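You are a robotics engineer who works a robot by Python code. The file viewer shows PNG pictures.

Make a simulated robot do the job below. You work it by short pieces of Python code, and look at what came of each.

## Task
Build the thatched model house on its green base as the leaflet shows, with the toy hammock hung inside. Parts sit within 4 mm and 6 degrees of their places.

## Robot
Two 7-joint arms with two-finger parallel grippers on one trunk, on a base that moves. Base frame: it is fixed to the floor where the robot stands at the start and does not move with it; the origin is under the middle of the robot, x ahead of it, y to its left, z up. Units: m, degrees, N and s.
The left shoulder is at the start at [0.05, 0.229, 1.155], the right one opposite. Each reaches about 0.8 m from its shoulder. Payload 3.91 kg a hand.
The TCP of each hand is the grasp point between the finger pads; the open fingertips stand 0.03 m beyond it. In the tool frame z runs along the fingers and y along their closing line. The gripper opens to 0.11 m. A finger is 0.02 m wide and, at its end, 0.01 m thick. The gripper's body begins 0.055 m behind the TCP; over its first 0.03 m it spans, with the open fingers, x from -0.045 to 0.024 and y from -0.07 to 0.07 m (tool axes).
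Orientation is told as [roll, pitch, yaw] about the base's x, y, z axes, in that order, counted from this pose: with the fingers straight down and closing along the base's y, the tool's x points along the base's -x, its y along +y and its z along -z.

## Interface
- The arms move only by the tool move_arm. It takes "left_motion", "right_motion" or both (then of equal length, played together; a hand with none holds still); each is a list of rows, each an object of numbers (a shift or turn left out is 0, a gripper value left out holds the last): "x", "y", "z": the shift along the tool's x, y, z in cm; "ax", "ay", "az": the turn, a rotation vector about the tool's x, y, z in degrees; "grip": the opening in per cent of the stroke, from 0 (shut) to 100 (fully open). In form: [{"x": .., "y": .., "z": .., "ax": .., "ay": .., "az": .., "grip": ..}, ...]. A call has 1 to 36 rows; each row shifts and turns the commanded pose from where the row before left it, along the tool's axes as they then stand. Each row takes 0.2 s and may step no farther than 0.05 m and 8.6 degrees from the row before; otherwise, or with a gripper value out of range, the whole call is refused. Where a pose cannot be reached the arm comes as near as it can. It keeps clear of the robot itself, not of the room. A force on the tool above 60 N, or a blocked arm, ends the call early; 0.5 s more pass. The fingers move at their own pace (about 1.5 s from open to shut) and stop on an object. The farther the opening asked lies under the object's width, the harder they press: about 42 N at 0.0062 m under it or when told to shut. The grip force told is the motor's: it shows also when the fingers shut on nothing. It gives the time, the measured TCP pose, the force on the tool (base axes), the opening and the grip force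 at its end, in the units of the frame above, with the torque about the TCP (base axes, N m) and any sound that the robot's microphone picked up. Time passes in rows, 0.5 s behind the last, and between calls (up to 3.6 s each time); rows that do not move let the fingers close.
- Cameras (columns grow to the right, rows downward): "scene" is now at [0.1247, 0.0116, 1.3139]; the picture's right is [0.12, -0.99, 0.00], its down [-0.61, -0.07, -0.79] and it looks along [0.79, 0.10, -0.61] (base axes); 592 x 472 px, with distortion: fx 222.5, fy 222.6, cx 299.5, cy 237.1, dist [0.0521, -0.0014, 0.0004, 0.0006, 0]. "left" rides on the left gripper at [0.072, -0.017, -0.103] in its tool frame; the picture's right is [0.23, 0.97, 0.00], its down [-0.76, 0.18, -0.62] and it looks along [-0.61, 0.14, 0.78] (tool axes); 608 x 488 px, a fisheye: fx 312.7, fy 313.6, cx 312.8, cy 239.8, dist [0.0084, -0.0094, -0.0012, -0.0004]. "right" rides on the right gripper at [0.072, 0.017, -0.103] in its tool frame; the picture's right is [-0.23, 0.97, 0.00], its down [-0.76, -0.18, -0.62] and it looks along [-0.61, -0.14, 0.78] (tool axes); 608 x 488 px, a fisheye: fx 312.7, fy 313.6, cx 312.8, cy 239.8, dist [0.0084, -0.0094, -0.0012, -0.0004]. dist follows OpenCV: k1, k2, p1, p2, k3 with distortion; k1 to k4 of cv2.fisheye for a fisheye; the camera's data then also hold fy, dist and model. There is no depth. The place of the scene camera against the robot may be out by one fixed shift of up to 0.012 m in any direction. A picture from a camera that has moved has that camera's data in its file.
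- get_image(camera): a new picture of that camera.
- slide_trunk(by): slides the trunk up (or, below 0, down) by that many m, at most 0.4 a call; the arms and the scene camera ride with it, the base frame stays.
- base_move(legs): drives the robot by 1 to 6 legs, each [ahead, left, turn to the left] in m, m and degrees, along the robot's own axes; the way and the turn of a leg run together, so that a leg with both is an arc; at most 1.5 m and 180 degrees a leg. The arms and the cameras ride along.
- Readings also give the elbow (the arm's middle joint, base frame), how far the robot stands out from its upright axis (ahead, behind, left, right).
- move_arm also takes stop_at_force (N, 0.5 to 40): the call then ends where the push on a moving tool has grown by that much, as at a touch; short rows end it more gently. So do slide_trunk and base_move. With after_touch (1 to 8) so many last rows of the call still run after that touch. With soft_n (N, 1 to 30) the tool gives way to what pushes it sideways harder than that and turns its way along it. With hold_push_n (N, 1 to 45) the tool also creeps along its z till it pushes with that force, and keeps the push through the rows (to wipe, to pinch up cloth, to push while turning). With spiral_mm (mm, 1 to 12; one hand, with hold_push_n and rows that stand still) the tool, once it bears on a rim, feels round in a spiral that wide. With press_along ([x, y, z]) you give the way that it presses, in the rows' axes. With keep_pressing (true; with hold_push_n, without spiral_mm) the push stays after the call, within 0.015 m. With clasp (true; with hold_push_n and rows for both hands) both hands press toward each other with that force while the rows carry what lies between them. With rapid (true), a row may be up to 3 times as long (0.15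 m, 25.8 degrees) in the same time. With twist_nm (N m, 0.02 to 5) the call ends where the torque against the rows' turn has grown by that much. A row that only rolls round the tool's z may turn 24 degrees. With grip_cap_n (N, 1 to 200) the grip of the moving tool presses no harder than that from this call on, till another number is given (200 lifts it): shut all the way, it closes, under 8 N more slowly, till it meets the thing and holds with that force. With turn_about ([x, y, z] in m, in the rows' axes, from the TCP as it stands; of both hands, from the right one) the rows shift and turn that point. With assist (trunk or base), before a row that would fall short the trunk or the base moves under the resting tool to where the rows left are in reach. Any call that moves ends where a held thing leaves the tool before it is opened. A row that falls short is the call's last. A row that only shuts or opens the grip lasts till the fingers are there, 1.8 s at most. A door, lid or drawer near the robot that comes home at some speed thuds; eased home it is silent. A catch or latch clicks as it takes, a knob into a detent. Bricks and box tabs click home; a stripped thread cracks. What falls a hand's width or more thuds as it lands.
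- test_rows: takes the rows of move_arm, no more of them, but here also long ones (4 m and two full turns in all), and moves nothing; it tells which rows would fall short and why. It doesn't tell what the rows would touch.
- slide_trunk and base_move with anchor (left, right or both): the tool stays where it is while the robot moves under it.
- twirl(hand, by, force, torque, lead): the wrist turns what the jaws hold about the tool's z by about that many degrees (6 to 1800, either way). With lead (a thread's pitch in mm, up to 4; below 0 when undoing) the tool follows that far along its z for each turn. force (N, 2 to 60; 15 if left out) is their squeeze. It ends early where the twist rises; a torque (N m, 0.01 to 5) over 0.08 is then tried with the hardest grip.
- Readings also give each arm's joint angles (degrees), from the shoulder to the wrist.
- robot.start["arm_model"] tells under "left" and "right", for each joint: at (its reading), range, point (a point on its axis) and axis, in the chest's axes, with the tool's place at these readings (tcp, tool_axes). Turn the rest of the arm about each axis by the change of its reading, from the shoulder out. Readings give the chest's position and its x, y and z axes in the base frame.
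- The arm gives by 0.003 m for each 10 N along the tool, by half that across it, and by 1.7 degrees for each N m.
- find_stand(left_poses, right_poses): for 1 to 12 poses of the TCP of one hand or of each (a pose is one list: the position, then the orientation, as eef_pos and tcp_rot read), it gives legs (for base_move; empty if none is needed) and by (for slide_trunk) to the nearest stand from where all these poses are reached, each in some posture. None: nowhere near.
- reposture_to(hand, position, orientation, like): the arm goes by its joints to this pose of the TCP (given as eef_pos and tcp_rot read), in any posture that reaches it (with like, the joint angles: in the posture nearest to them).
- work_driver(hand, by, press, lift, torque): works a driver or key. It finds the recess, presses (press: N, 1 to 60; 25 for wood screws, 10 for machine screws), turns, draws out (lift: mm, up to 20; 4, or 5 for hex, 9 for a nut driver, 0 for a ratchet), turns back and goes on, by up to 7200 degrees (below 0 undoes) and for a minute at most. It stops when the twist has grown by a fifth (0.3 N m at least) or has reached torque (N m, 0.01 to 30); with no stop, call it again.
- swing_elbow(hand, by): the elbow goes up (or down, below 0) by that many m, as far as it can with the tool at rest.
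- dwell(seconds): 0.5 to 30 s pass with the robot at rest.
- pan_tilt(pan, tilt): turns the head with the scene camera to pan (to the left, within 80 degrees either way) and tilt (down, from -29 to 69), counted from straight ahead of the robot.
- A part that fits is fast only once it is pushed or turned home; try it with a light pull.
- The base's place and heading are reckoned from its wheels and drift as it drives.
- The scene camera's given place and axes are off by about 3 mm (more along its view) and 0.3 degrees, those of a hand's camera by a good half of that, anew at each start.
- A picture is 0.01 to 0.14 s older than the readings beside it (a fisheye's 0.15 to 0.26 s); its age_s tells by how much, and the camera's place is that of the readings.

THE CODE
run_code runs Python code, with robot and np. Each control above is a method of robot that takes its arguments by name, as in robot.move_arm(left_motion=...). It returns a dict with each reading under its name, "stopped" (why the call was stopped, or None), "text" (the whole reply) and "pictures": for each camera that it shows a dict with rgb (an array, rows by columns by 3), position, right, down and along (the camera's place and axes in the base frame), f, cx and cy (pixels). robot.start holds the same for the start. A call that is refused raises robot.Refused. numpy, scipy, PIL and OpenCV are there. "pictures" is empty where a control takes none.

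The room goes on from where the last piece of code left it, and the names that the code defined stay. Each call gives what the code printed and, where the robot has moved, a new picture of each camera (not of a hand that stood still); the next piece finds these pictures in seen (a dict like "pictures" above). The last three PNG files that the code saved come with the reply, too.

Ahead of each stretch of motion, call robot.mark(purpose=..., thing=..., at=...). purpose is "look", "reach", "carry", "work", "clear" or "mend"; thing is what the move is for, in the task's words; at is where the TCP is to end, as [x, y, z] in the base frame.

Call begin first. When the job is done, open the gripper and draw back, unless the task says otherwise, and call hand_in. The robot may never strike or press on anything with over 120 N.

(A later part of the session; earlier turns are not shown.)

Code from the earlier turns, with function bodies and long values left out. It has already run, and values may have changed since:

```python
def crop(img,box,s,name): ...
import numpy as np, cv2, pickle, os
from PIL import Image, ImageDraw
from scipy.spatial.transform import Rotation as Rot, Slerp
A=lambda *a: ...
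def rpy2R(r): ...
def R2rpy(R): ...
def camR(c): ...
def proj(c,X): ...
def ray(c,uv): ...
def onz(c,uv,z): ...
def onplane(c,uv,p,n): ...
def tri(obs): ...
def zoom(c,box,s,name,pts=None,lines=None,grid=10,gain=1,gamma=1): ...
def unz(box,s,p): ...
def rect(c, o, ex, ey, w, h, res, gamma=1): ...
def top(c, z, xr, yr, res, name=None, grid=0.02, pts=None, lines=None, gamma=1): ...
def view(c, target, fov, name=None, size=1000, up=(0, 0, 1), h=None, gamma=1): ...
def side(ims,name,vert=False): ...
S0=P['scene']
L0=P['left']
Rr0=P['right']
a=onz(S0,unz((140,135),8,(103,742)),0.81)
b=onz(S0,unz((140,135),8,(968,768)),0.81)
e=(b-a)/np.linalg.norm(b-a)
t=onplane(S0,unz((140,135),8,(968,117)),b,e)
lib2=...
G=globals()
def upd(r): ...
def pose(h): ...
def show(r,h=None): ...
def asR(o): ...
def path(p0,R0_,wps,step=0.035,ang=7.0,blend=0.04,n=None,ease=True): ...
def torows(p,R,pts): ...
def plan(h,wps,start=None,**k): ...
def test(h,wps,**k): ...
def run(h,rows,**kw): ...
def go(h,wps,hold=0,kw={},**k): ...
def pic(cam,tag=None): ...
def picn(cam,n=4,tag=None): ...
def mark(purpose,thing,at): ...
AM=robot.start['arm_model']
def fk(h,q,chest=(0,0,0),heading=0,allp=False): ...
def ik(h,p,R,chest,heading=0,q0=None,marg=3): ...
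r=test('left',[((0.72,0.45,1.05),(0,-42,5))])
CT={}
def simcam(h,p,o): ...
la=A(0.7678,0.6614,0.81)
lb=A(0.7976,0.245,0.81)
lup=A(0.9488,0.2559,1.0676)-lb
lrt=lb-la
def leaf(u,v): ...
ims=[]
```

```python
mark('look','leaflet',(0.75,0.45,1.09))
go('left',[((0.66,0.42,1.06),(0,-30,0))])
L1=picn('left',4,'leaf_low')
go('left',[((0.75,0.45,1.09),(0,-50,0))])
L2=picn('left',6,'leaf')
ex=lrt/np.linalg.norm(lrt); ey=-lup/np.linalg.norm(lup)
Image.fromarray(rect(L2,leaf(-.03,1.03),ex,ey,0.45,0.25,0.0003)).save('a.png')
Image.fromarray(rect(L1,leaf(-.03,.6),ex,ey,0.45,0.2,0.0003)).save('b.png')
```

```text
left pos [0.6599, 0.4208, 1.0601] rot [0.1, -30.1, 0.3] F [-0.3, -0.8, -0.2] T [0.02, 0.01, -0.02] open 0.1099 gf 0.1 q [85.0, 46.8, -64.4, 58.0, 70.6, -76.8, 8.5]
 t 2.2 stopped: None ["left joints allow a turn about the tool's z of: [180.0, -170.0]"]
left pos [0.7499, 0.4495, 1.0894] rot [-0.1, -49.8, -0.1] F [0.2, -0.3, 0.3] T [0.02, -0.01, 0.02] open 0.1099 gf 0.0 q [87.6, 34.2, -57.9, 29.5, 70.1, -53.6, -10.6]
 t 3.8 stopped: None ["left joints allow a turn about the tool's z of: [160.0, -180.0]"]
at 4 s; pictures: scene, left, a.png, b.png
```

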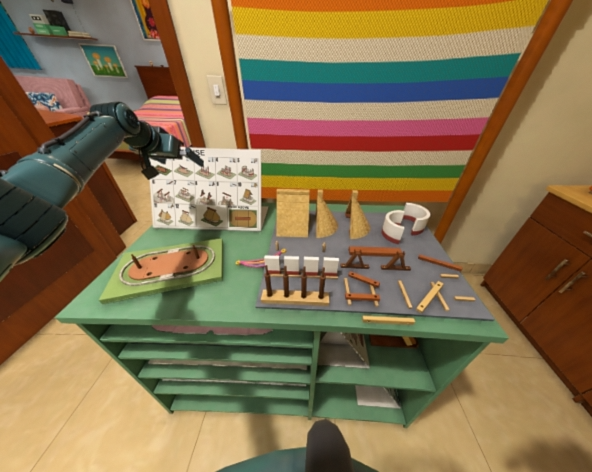

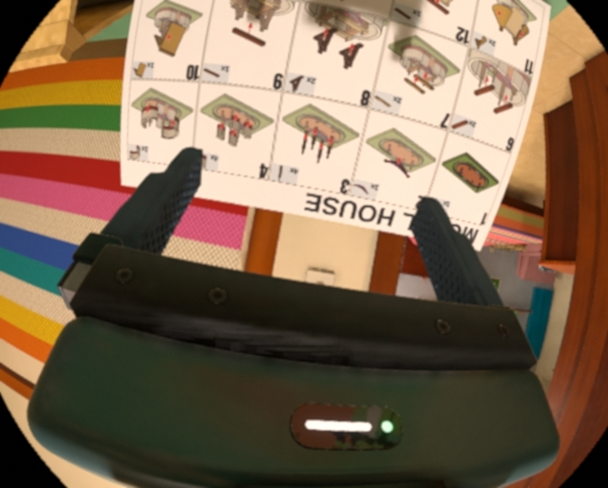

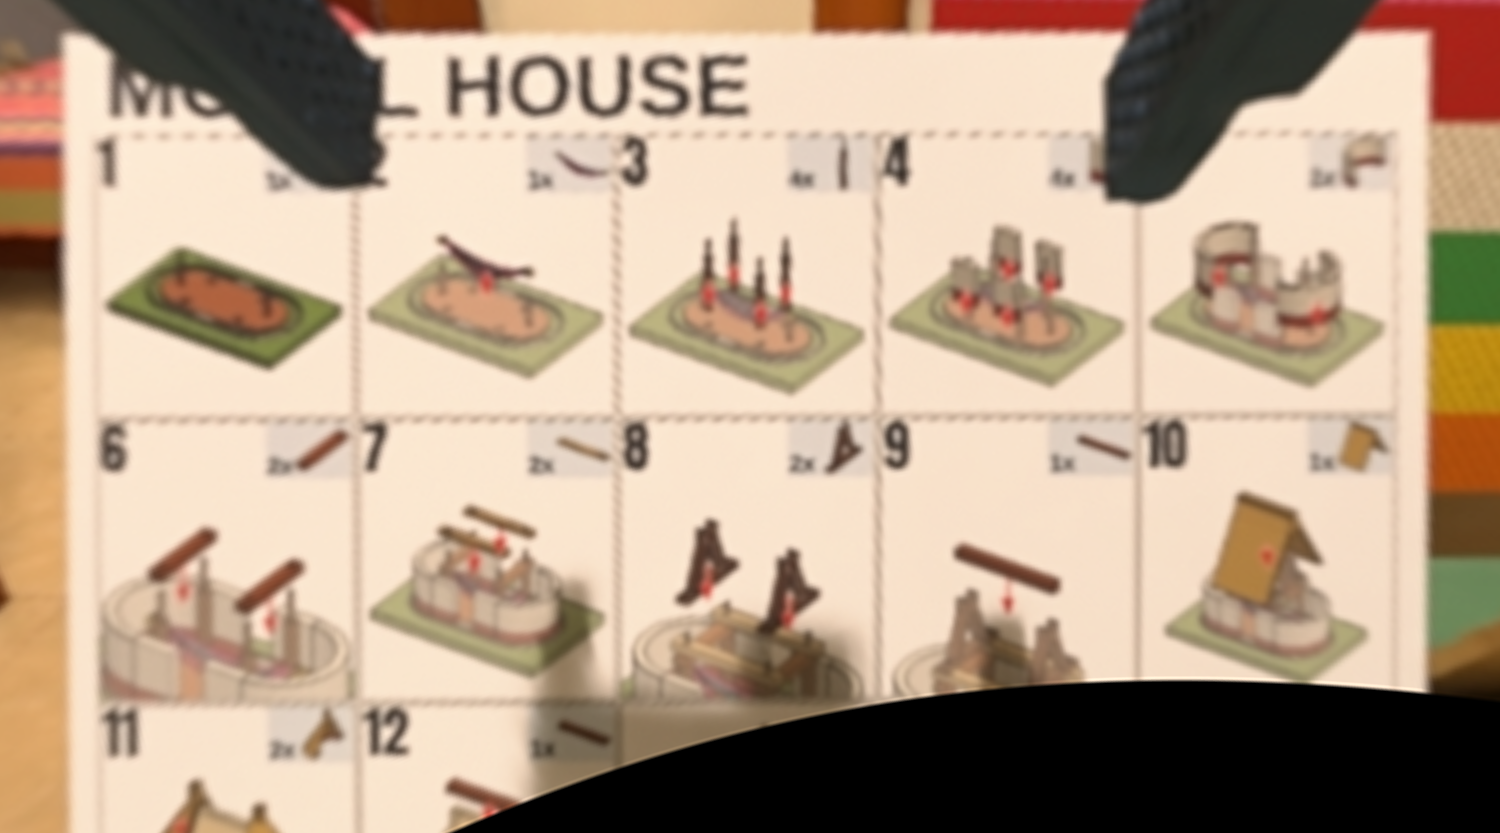

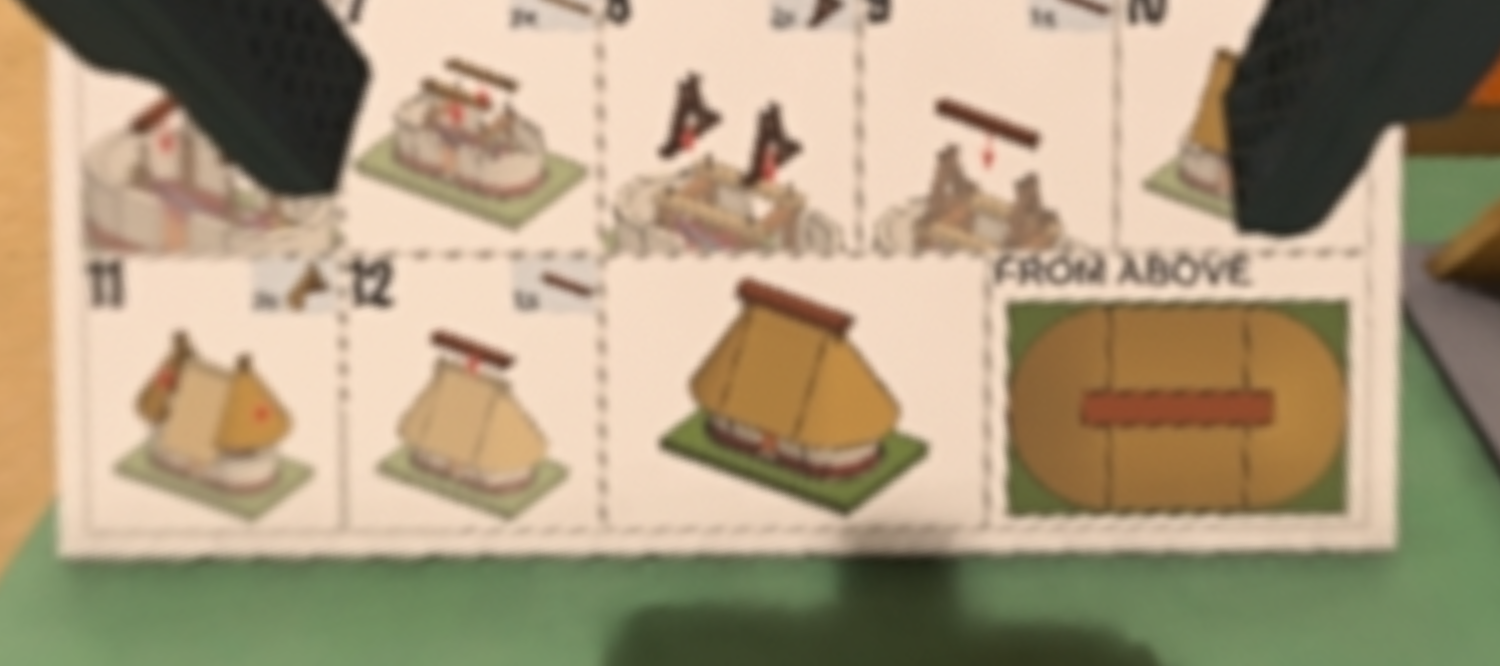

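```python
from scipy.ndimage import gaussian_filter
def sharp(c,sig=1.0,it=12):
    y=c['rgb'].astype(float)+2; x=y.copy(); g=lambda a:gaussian_filter(a,(sig,sig,0))
    for i in range(it): x*=g(y/np.maximum(g(x),1e-3))
    d=dict(c); d['rgb']=np.clip(x-2,0,255).astype(np.uint8); return d
L2s=sharp(L2,1.0,20)
Image.fromarray(rect(L2s,leaf(0.19,0.9),ex,ey,0.33,0.085,0.0002)).save('a.png')
Image.fromarray(rect(L2s,leaf(0.0,0.6),ex,ey,0.34,0.09,0.0002)).save('b.png')
zoom(L1,(0,0,608,350),2.2,'c.png',grid=50)
```

```text
at 4 s; pictures: a.png, b.png, c.png
```

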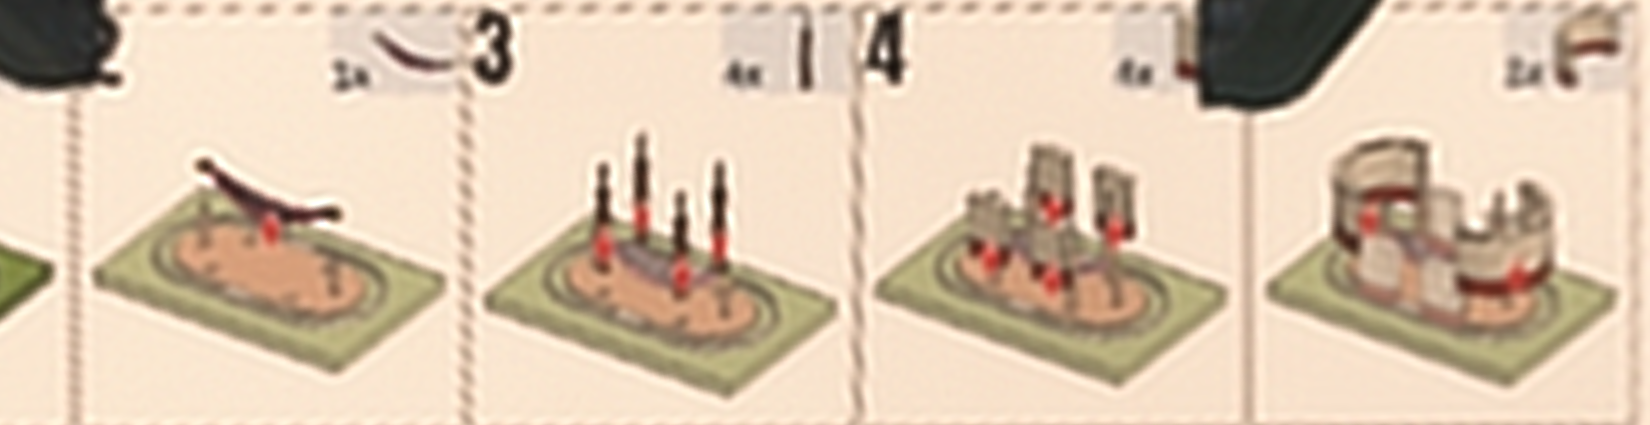

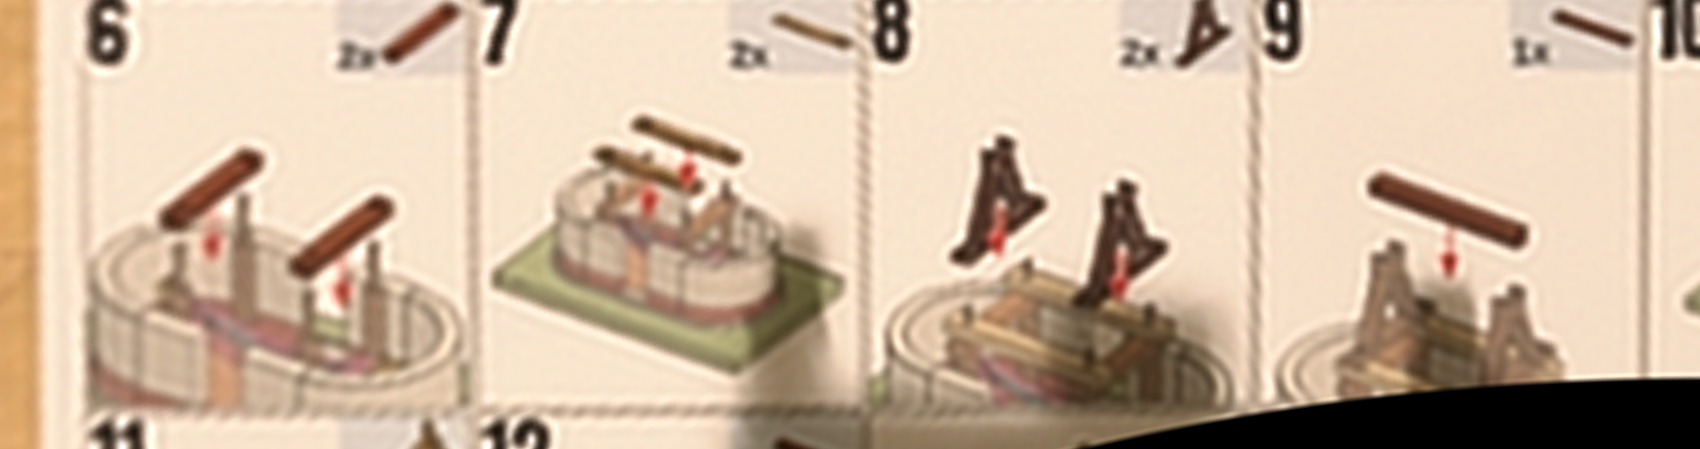

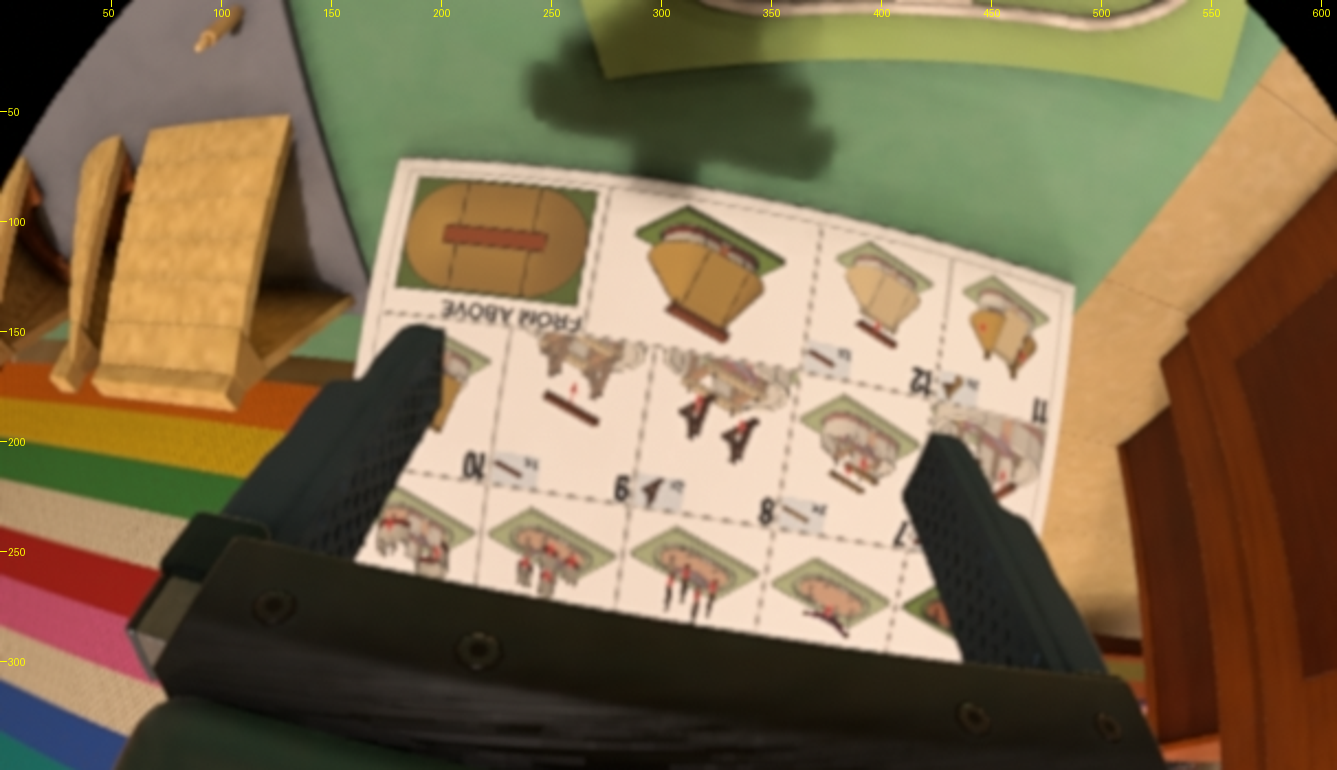

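```python
S1=picn('scene',8,'s1'); S1s=sharp(S1,0.7,10)
zoom(S1s,(225,230,345,315),11,'a.png')
zoom(S1s,(335,235,485,330),9,'b.png')
zoom(S1s,(265,180,440,250),8,'c.png')
```

```text
at 4 s; pictures: a.png, b.png, c.png
```

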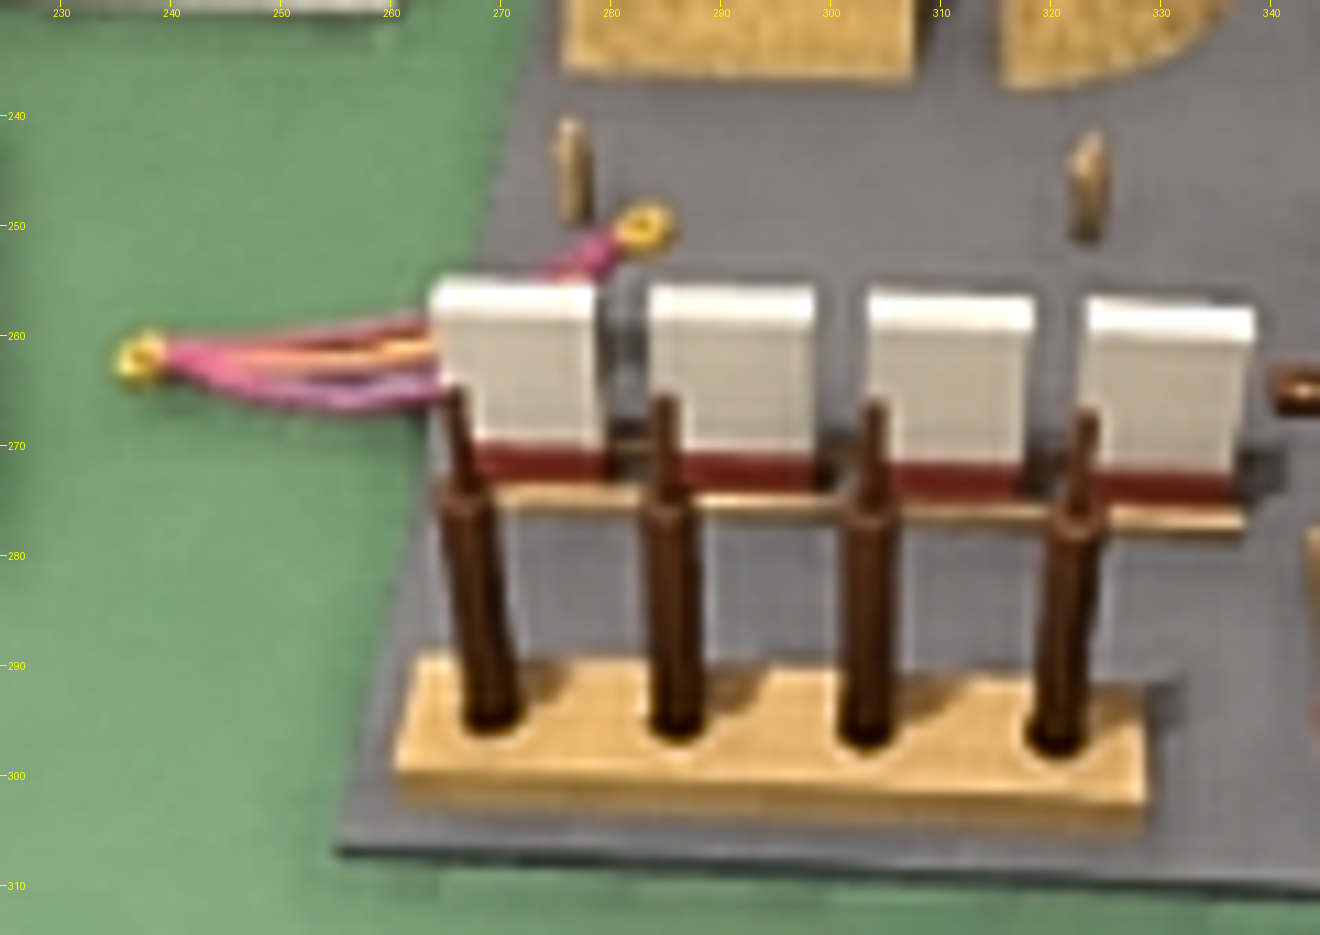

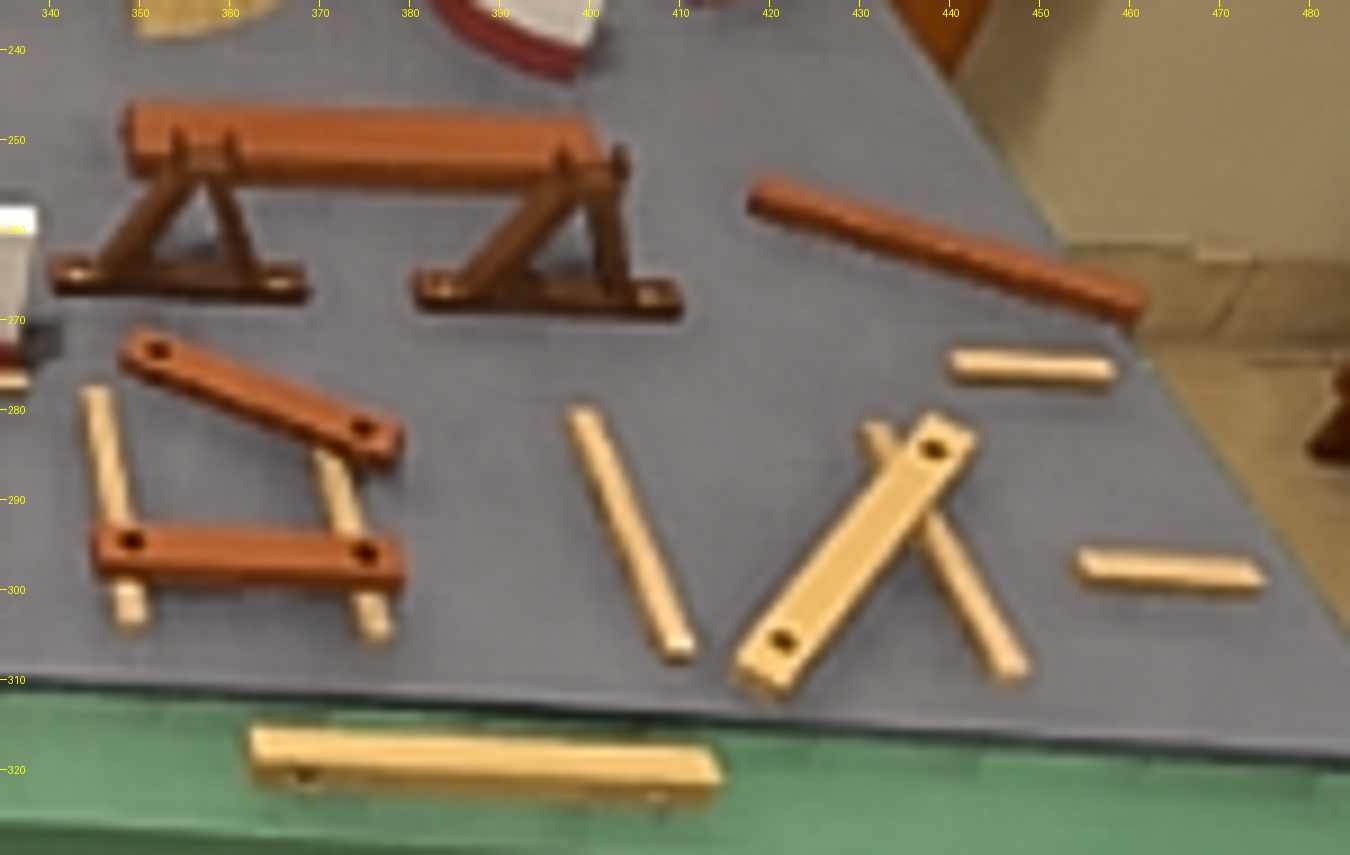

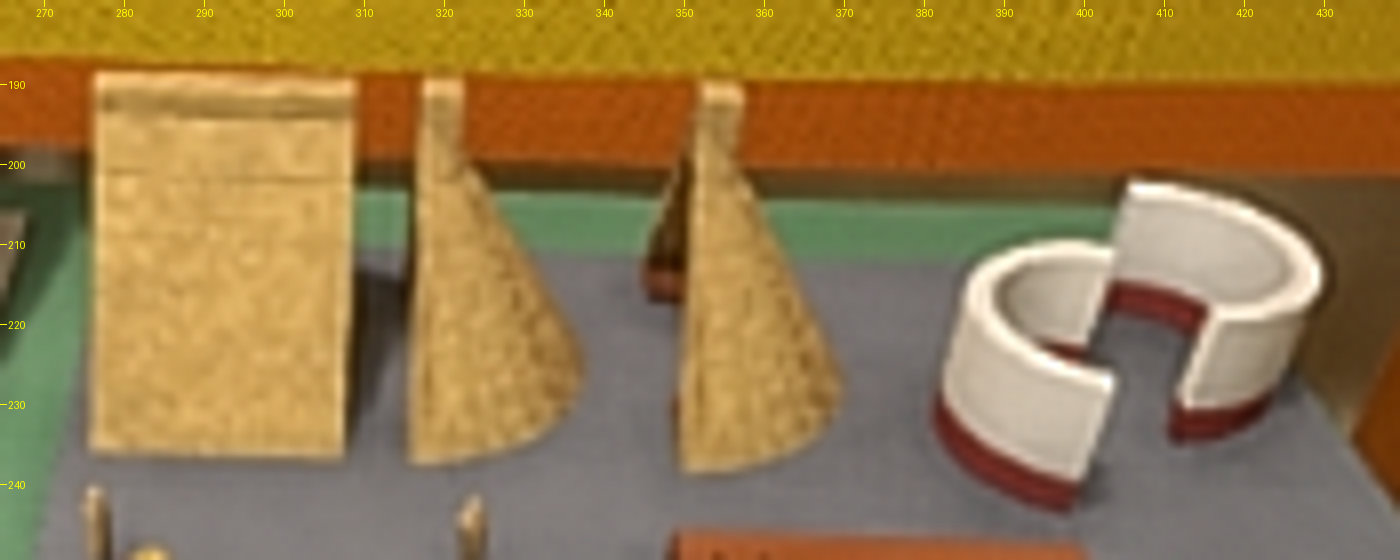

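```python
for nm,p in [('door bottom a',(0,385)),('door b',(60,330)),('door c',(135,222)),('cab right',(483,285)),('cab r2',(591,412))]: print(nm,onz(S1,p,0))
T_=[('house',(0.571,0.46,0.87),(22,-68,112)),('houseL',(0.53,0.565,0.91),(22,)),('housetop',(0.571,0.46,1.12),(22,-68,112)),('ham',(0.625,0.195,0.85),(-82,98)),('post',(0.50,0.07,0.915),(5,22)),('wall',(0.59,0.07,0.89),(-85,95)),
('curve1',(0.85,-0.23,0.89),(-20,)),('curve2',(0.93,-0.37,0.89),(40,)),('cross',(0.52,-0.11,0.85),(-85,95)),('long',(0.55,-0.29,0.85),(-40,140)),('long2',(0.465,-0.165,0.85),(-85,95)),('ridge',(0.68,-0.36,0.85),(65,-115)),('roof',(0.86,0.12,0.97),(-85,95)),('roof2',(0.88,-0.11,0.97),(-85,95))]
def evalstand(h,bx,by,hd,cz=1.155):
    out=[]
    for nm,p,ys in T_:
        s=nm+':'
        for y in ys:
            best=min((ik(h,p,(0,0,y),(bx,by,cz),hd,q0=q0) for q0 in ([70,50,-50,70,-70,90,0],[70,50,-50,70,70,-90,0])),key=lambda t:t[1])
            s+=' %.0f(q7 %.0f)'%(best[1]*1000,best[0][6])
        out.append(s)
    print(h,bx,by,hd); print('  '+' | '.join(out))
evalstand('right',0.10,0.25,30); evalstand('right',0.10,0.2,50); evalstand('right',0.11,0.3,5);evalstand('left',0.11,-0.05,-30)
```

```text
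door bottom a [0.4495 1.5475 0.    ]
door b [ 0.7311  1.5463 -0.    ]
door c [1.8686 1.9362 0.    ]
cab right [ 1.4093 -1.1925  0.    ]
cab r2 [ 0.6803 -1.2626  0.    ]
right 0.1 0.25 30
  house: 0(q7 -114) 0(q7 -24) 0(q7 -26) | houseL: 0(q7 -115) | housetop: 0(q7 -113) 0(q7 -23) 0(q7 -23) | ham: 0(q7 -27) 0(q7 -28) | post: 0(q7 68) 0(q7 -129) | wall: 0(q7 -33) 0(q7 147) | curve1: 49(q7 -3) | curve2: 167(q7 -74) | cross: 0(q7 -62) 0(q7 -62) | long: 0(q7 24) 0(q7 23) | long2: 0(q7 -76) 0(q7 100) | ridge: 5(q7 -107) 5(q7 73) | roof: 0(q7 -78) 0(q7 -79) | roof2: 31(q7 -109) 31(q7 -105)
right 0.1 0.2 50
  house: 0(q7 -104) 0(q7 -14) 0(q7 165) | houseL: 0(q7 73) | housetop: 0(q7 -102) 0(q7 168) 0(q7 168) | ham: 0(q7 163) 0(q7 -17) | post: 30(q7 63) 30(q7 46) | wall: 0(q7 -27) 0(q7 -27) | curve1: 17(q7 -7) | curve2: 138(q7 -79) | cross: 0(q7 117) 0(q7 101) | long: 0(q7 20) 0(q7 -155) | long2: 0(q7 97) 0(q7 -82) | ridge: 0(q7 -104) 0(q7 74) | roof: 0(q7 -63) 0(q7 -64) | roof2: 0(q7 75) 0(q7 75)
right 0.11 0.3 5
  house: 0(q7 47) 0(q7 132) 0(q7 -41) | houseL: 40(q7 59) | housetop: 0(q7 -131) 0(q7 139) 0(q7 -41) | ham: 0(q7 -41) 0(q7 138) | post: 0(q7 -125) 0(q7 38) | wall: 0(q7 130) 0(q7 135) | curve1: 105(q7 -3) | curve2: 217(q7 -69) | cross: 0(q7 112) 0(q7 112) | long: 0(q7 -150) 0(q7 -150) | long2: 0(q7 -76) 0(q7 -76) | ridge: 52(q7 76) 51(q7 -104) | roof: 56(q7 -89) 55(q7 -84) | roof2: 90(q7 -107) 89(q7 78)
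left 0.11 -0.05 -30
  house: 0(q7 -164) 0(q7 97) 0(q7 103) | houseL: 0(q7 -8) | housetop: 0(q7 -161) 0(q7 -72) 0(q7 107) | ham: 0(q7 -33) 0(q7 147) | post: 0(q7 91) 0(q7 108) | wall: 0(q7 -14) 0(q7 -13) | curve1: 56(q7 -159) | curve2: 179(q7 77) | cross: 0(q7 11) 0(q7 14) | long: 0(q7 47) 0(q7 -129) | long2: 0(q7 22) 0(q7 25) | ridge: 27(q7 -57) 27(q7 -57) | roof: 0(q7 -68) 0(q7 -67) | roof2: 34(q7 124) 35(q7 -62)
at 4 s; pictures: none, as the robot has not moved
```

```python
zoom(S1,(150,370,450,472),4,'a.png',grid=20)
zoom(Rr0,(300,0,608,130),4,'b.png',grid=20,gamma=0.6)
for p in [(390,5),(410,18),(440,12),(495,8),(520,18),(545,8)]: print(p,onz(Rr0,p,0.0),onz(Rr0,p,0.08))
for z in (0.2,0.3,0.4,0.5):
    print(z,[ (onz(S1,p,z)[:2].round(3).tolist(),round(float(np.linalg.norm(onz(S1,p,z)[:2])),3)) for p in [(218,471),(260,455),(300,449),(355,457),(395,471)]])
for p in [(316,112),(322,232),(426,85),(555,68),(312,232)]: print(p,onz(Rr0,p,0),onz(Rr0,p,0.81))
```

```text
(390, 5) [ 0.1468 -0.0915  0.    ] [ 0.1496 -0.1109  0.08  ]
(410, 18) [ 0.2025 -0.0279  0.    ] [ 0.2014 -0.0517  0.08  ]
(440, 12) [0.1866 0.0904 0.    ] [0.1866 0.0585 0.08  ]
(495, 8) [0.1691 0.3283 0.    ] [0.1704 0.2799 0.08  ]
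(520, 18) [0.2041 0.446  0.    ] [0.2029 0.3895 0.08  ]
(545, 8) [0.1474 0.5895 0.    ] [0.1501 0.5231 0.08  ]
0.2 [([0.238, 0.304], 0.387), ([0.289, 0.173], 0.337), ([0.321, 0.034], 0.322), ([0.326, -0.16], 0.363), ([0.312, -0.291], 0.427)]
0.3 [([0.228, 0.278], 0.36), ([0.275, 0.159], 0.317), ([0.303, 0.032], 0.305), ([0.308, -0.145], 0.34), ([0.295, -0.264], 0.396)]
0.4 [([0.218, 0.252], 0.333), ([0.26, 0.144], 0.297), ([0.285, 0.03], 0.287), ([0.29, -0.129], 0.318), ([0.279, -0.237], 0.366)]
0.5 [([0.208, 0.226], 0.307), ([0.245, 0.13], 0.277), ([0.268, 0.028], 0.269), ([0.272, -0.114], 0.295), ([0.262, -0.21], 0.335)]
(316, 112) [ 0.4977 -0.433   0.    ] [ 0.2808 -0.3911  0.81  ]
(322, 232) [ 1.0528 -0.5305  0.    ] [ 0.4484 -0.4206  0.81  ]
(426, 85) [ 0.4642 -0.0023  0.    ] [ 0.2707 -0.2611  0.81  ]
(555, 68) [0.4138 0.6323 0.    ] [ 0.2555 -0.0694  0.81  ]
(312, 232) [ 1.0423 -0.5758  0.    ] [ 0.4453 -0.4342  0.81  ]
at 4 s; pictures: a.png, b.png
```

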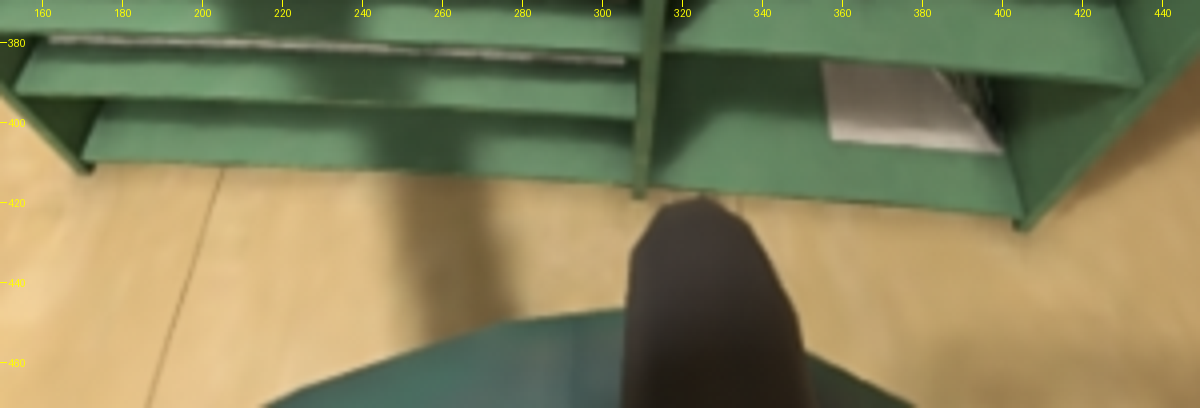

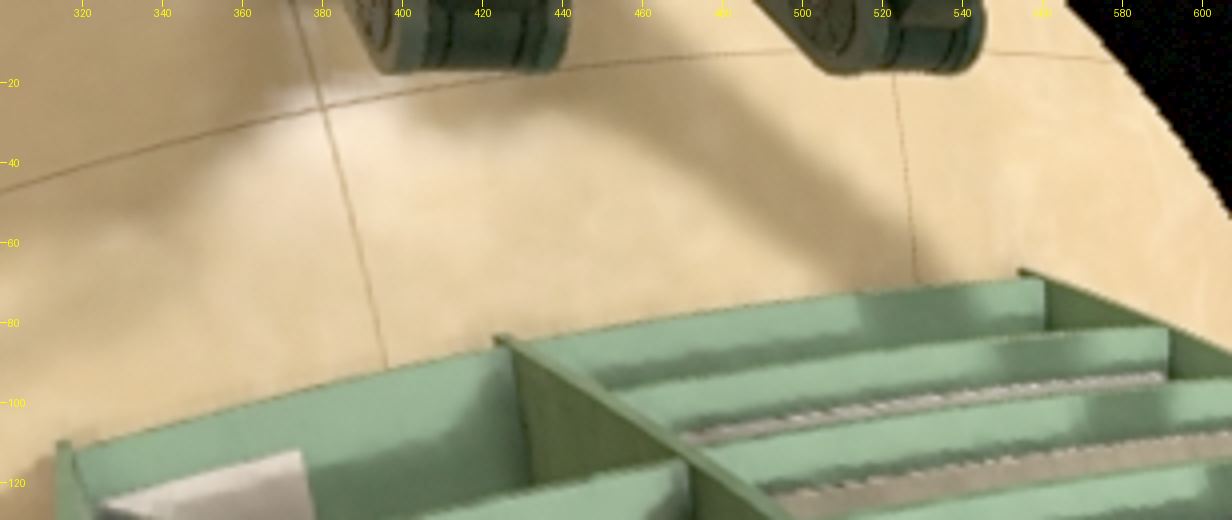

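```python
ps=[[0.571,0.46,0.87,0,0,-68],[0.53,0.565,0.91,0,0,22],[0.571,0.46,1.12,0,0,-68],[0.625,0.195,0.85,0,0,-82],[0.50,0.07,0.915,0,0,5],[0.52,-0.11,0.85,0,0,-85],[0.465,-0.165,0.85,0,0,-85],[0.68,-0.36,0.85,0,0,65],[0.86,0.12,0.97,0,0,-85],[0.88,-0.11,0.97,0,0,-85]]
print(robot.find_stand(right_poses=ps)['text'])
print(robot.find_stand(left_poses=ps)['text'])
print(robot.find_stand(right_poses=[[0.93,-0.37,0.89,0,0,40]])['text'])
print(robot.find_stand(right_poses=[[0.93,0.1,0.89,0,0,40]])['text'])
print(robot.find_stand(right_poses=[[0.93,0.1,0.89,0,0,40]],left_poses=[[0.85,0.1,0.89,0,0,40]])['text'])
```

```text
legs: None
by: None
legs: None
by: None
legs: [[0.525, -0.75, 0.0], [0.0, 0.0, 60.0]]
by: 0.0
legs: None
by: None
legs: None
by: None
at 4 s; pictures: scene
```

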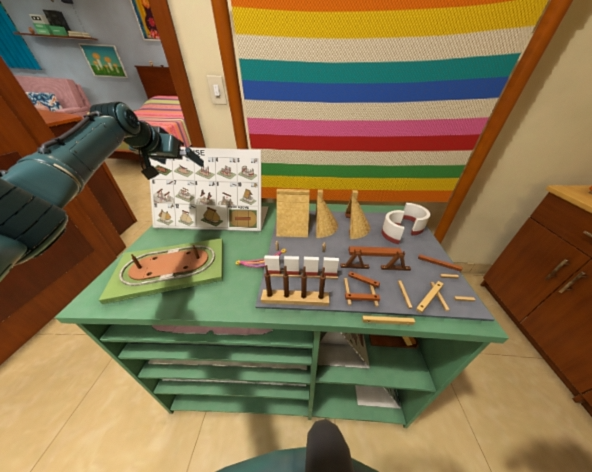

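```python
def fs(ps,h='right'):
    r=robot.find_stand(**{h+'_poses':ps}); print(h,[p[:2] for p in ps],r['text'].replace('\n',' '))
fs(ps[:5]); fs(ps[:7]); fs(ps[:3]+[ps[8]]); fs([ps[8]]); fs([ps[9]]); fs([ps[8]],'left'); fs([ps[9]],'left'); fs([ps[7]]); fs(ps[:5],'left')
for x in (0.72,0.76,0.8,0.83,0.88): fs([[x,0.1,0.97,0,0,-85]])
```

```text
right [[0.571, 0.46], [0.53, 0.565], [0.571, 0.46], [0.625, 0.195], [0.5, 0.07]] legs: [[0.075, 0.45, 0.0], [0.0, 0.0, 15.0]] by: 0.0
right [[0.571, 0.46], [0.53, 0.565], [0.571, 0.46], [0.625, 0.195], [0.5, 0.07], [0.52, -0.11], [0.465, -0.165]] legs: [[0.075, 0.375, 0.0], [0.0, 0.0, 30.0]] by: 0.0
right [[0.571, 0.46], [0.53, 0.565], [0.571, 0.46], [0.86, 0.12]] legs: [[0.075, 0.225, 0.0], [0.0, 0.0, 60.0]] by: 0.0
right [[0.86, 0.12]] legs: [[0.15, -0.15, 0.0], [0.0, 0.0, 90.0]] by: 0.0
right [[0.88, -0.11]] legs: [[0.15, -0.15, 0.0], [0.0, 0.0, 60.0]] by: 0.0
left [[0.86, 0.12]] legs: [[0.15, -0.15, 0.0], [0.0, 0.0, -60.0]] by: 0.0
left [[0.88, -0.11]] legs: [[0.15, -0.15, 0.0], [0.0, 0.0, -60.0]] by: 0.0
right [[0.68, -0.36]] legs: [[0.15, -0.15, 0.0]] by: 0.0
left [[0.571, 0.46], [0.53, 0.565], [0.571, 0.46], [0.625, 0.195], [0.5, 0.07]] legs: [[0.075, 0.075, 0.0], [0.0, 0.0, -15.0]] by: 0.0
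right [[0.72, 0.1]] legs: [[0.075, 0.225, 0.0], [0.0, 0.0, 30.0]] by: 0.0
right [[0.76, 0.1]] legs: [[0.075, 0.075, 0.0], [0.0, 0.0, 60.0]] by: 0.0
right [[0.8, 0.1]] legs: [[0.075, 0.15, 0.0], [0.0, 0.0, 60.0]] by: 0.0
right [[0.83, 0.1]] legs: [[0.15, -0.15, 0.0], [0.0, 0.0, 90.0]] by: 0.0
right [[0.88, 0.1]] legs: [[0.15, -0.15, 0.0], [0.0, 0.0, 90.0]] by: 0.0
at 4 s; pictures: scene
```

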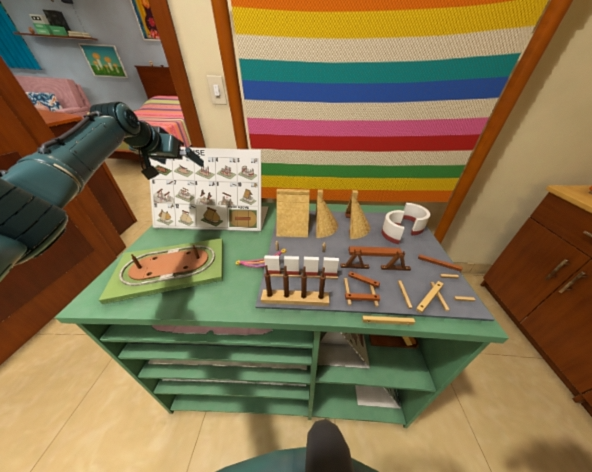

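```python
bx,by,hd=0.095,0.27,30
Hm=Rot.from_euler('z',hd,degrees=True).as_matrix()
pw=A(0.35,0.66,1.03); Rw=rpy2R((0,-46,-42))
pc=Hm.T@(pw-A(bx,by,0)); Rc=Hm.T@Rw; print(pc,R2rpy(Rc))
c=simcam('left',pw,Rw); print(proj(c,[(0.571,0.46,0.83),(0.571,0.46,0.95),(0.571,0.46,1.08),(0.434,0.566,0.825),(0.5435,0.29,0.825),(0.6,0.62,0.825)]))
test('left',[(pc,Rc)])
# arc leg: constant body velocity
th=np.radians(hd); V=np.array([[np.sin(th),-(1-np.cos(th))],[1-np.cos(th),np.sin(th)]])/th
print(np.linalg.solve(V,[bx,by]))
```

```text
[0.4158 0.2102 1.03  ] [  0. -46. -72.]
[[302.7456 118.9053]
 [287.6914 195.2979]
 [271.0497 289.0772]
 [313.5302  39.5308]
 [217.1297 125.4547]
 [414.0362 114.098 ]]
every row is in reach
[0.1635 0.2389]
at 4 s; pictures: scene
```

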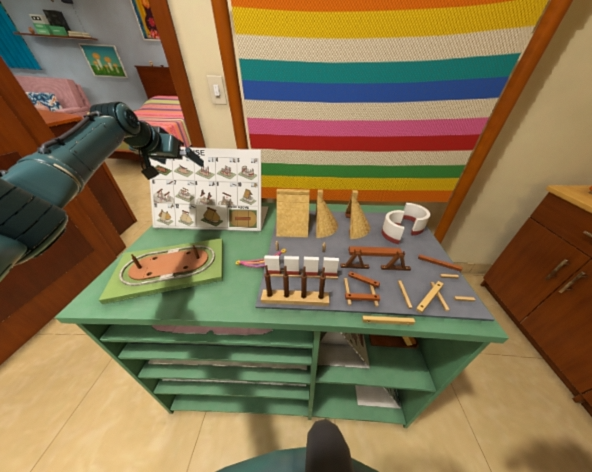

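```python
Rw=rpy2R((0,-50,-42)); Rc=Hm.T@Rw
mark('clear','leaflet',pc)
go('left',[(pc,Rc)])
L3=picn('left',4,'park0')
mark('reach','hammock',(0.519,0.041,1.0575))
r=upd(robot.base_move(legs=[[bx,by,0],[0,0,hd]])); show(r); print(r['robot x, y, heading'],r['chest position'],r['stands out'])
r=upd(robot.pan_tilt(pan=-42,tilt=48)); print(r['head pan, tilt'])
S2=picn('scene',6,'s2'); R2=picn('right',6,'r2'); L4=picn('left',6,'park1')
zoom(L3,(0,0,608,330),2.2,'a.png',grid=50)
```

```text
left pos [0.4154, 0.2095, 1.0301] rot [0.6, -49.8, -72.4] F [0.1, 0.7, 0.1] T [0.01, 0.02, -0.03] open 0.1099 gf 0.0 q [53.4, 75.7, -49.7, 119.8, 113.3, -56.1, -38.4]
 t 7.0 stopped: None ["left joints allow a turn about the tool's z of: [130.0, -210.0]"]
left pos [0.349, 0.6564, 1.0282] rot [0.4, -50.0, -41.8] F [0.8, -1.0, -0.2] T [-0.03, -0.03, 0.02] open 0.1099 gf 0.1 q [53.4, 75.7, -49.6, 119.7, 113.5, -56.1, -38.5]
right pos [0.5206, 0.061, 1.0581] rot [-0.1, 0.1, 30.6] F [0.5, 0.1, 0.6] T [-0.03, 0.0, -0.02] open 0.1103 gf 0.0 q [50.8, 108.2, -36.0, 132.9, -70.6, 93.9, -149.1]
 t 11.2 stopped: None []
[0.0955, 0.2658, 30.5] [0.0988, 0.2659, 1.1546] [0.487, 0.295, 0.594, 0.596]
[-42.0, 48.0]
at 13 s; pictures: scene, right, left, a.png
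```

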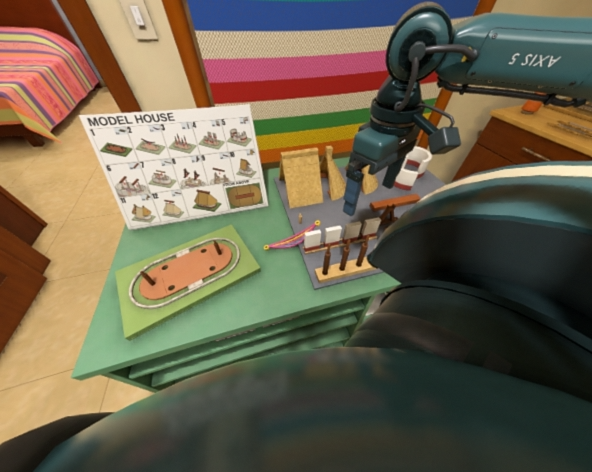

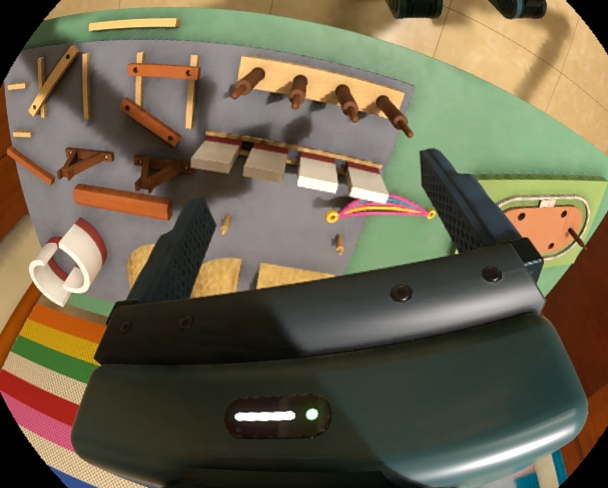

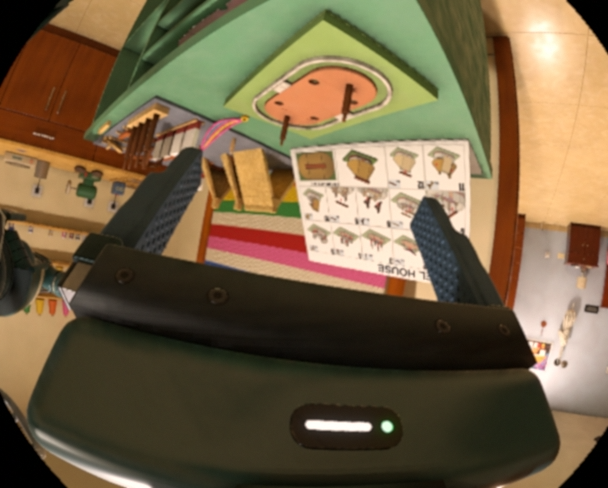

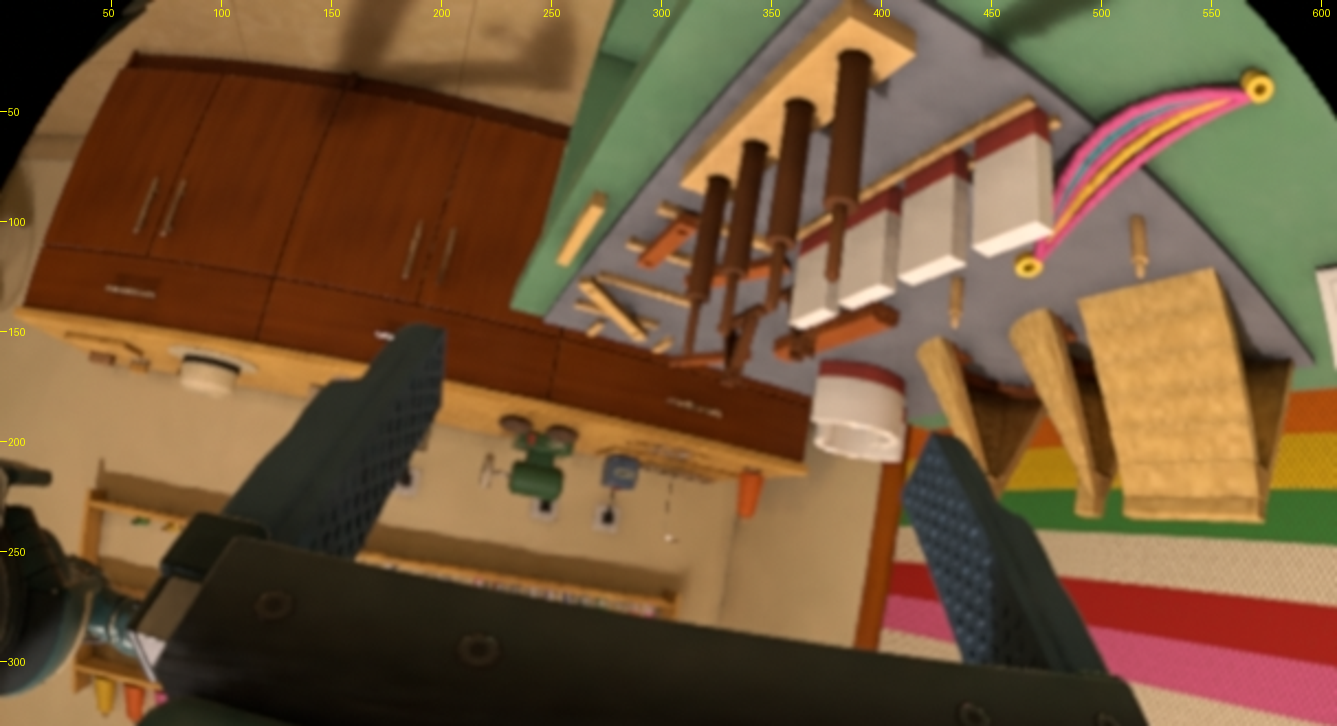

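```python
zoom(R2,(310,150,470,250),8,'a.png')
zoom(sharp(S2,0.7,8),(110,210,350,340),6,'b.png')
zoom(sharp(L4,1.0,10),(180,10,450,170),5,'c.png')
```

```text
at 13 s; pictures: a.png, b.png, c.png
```

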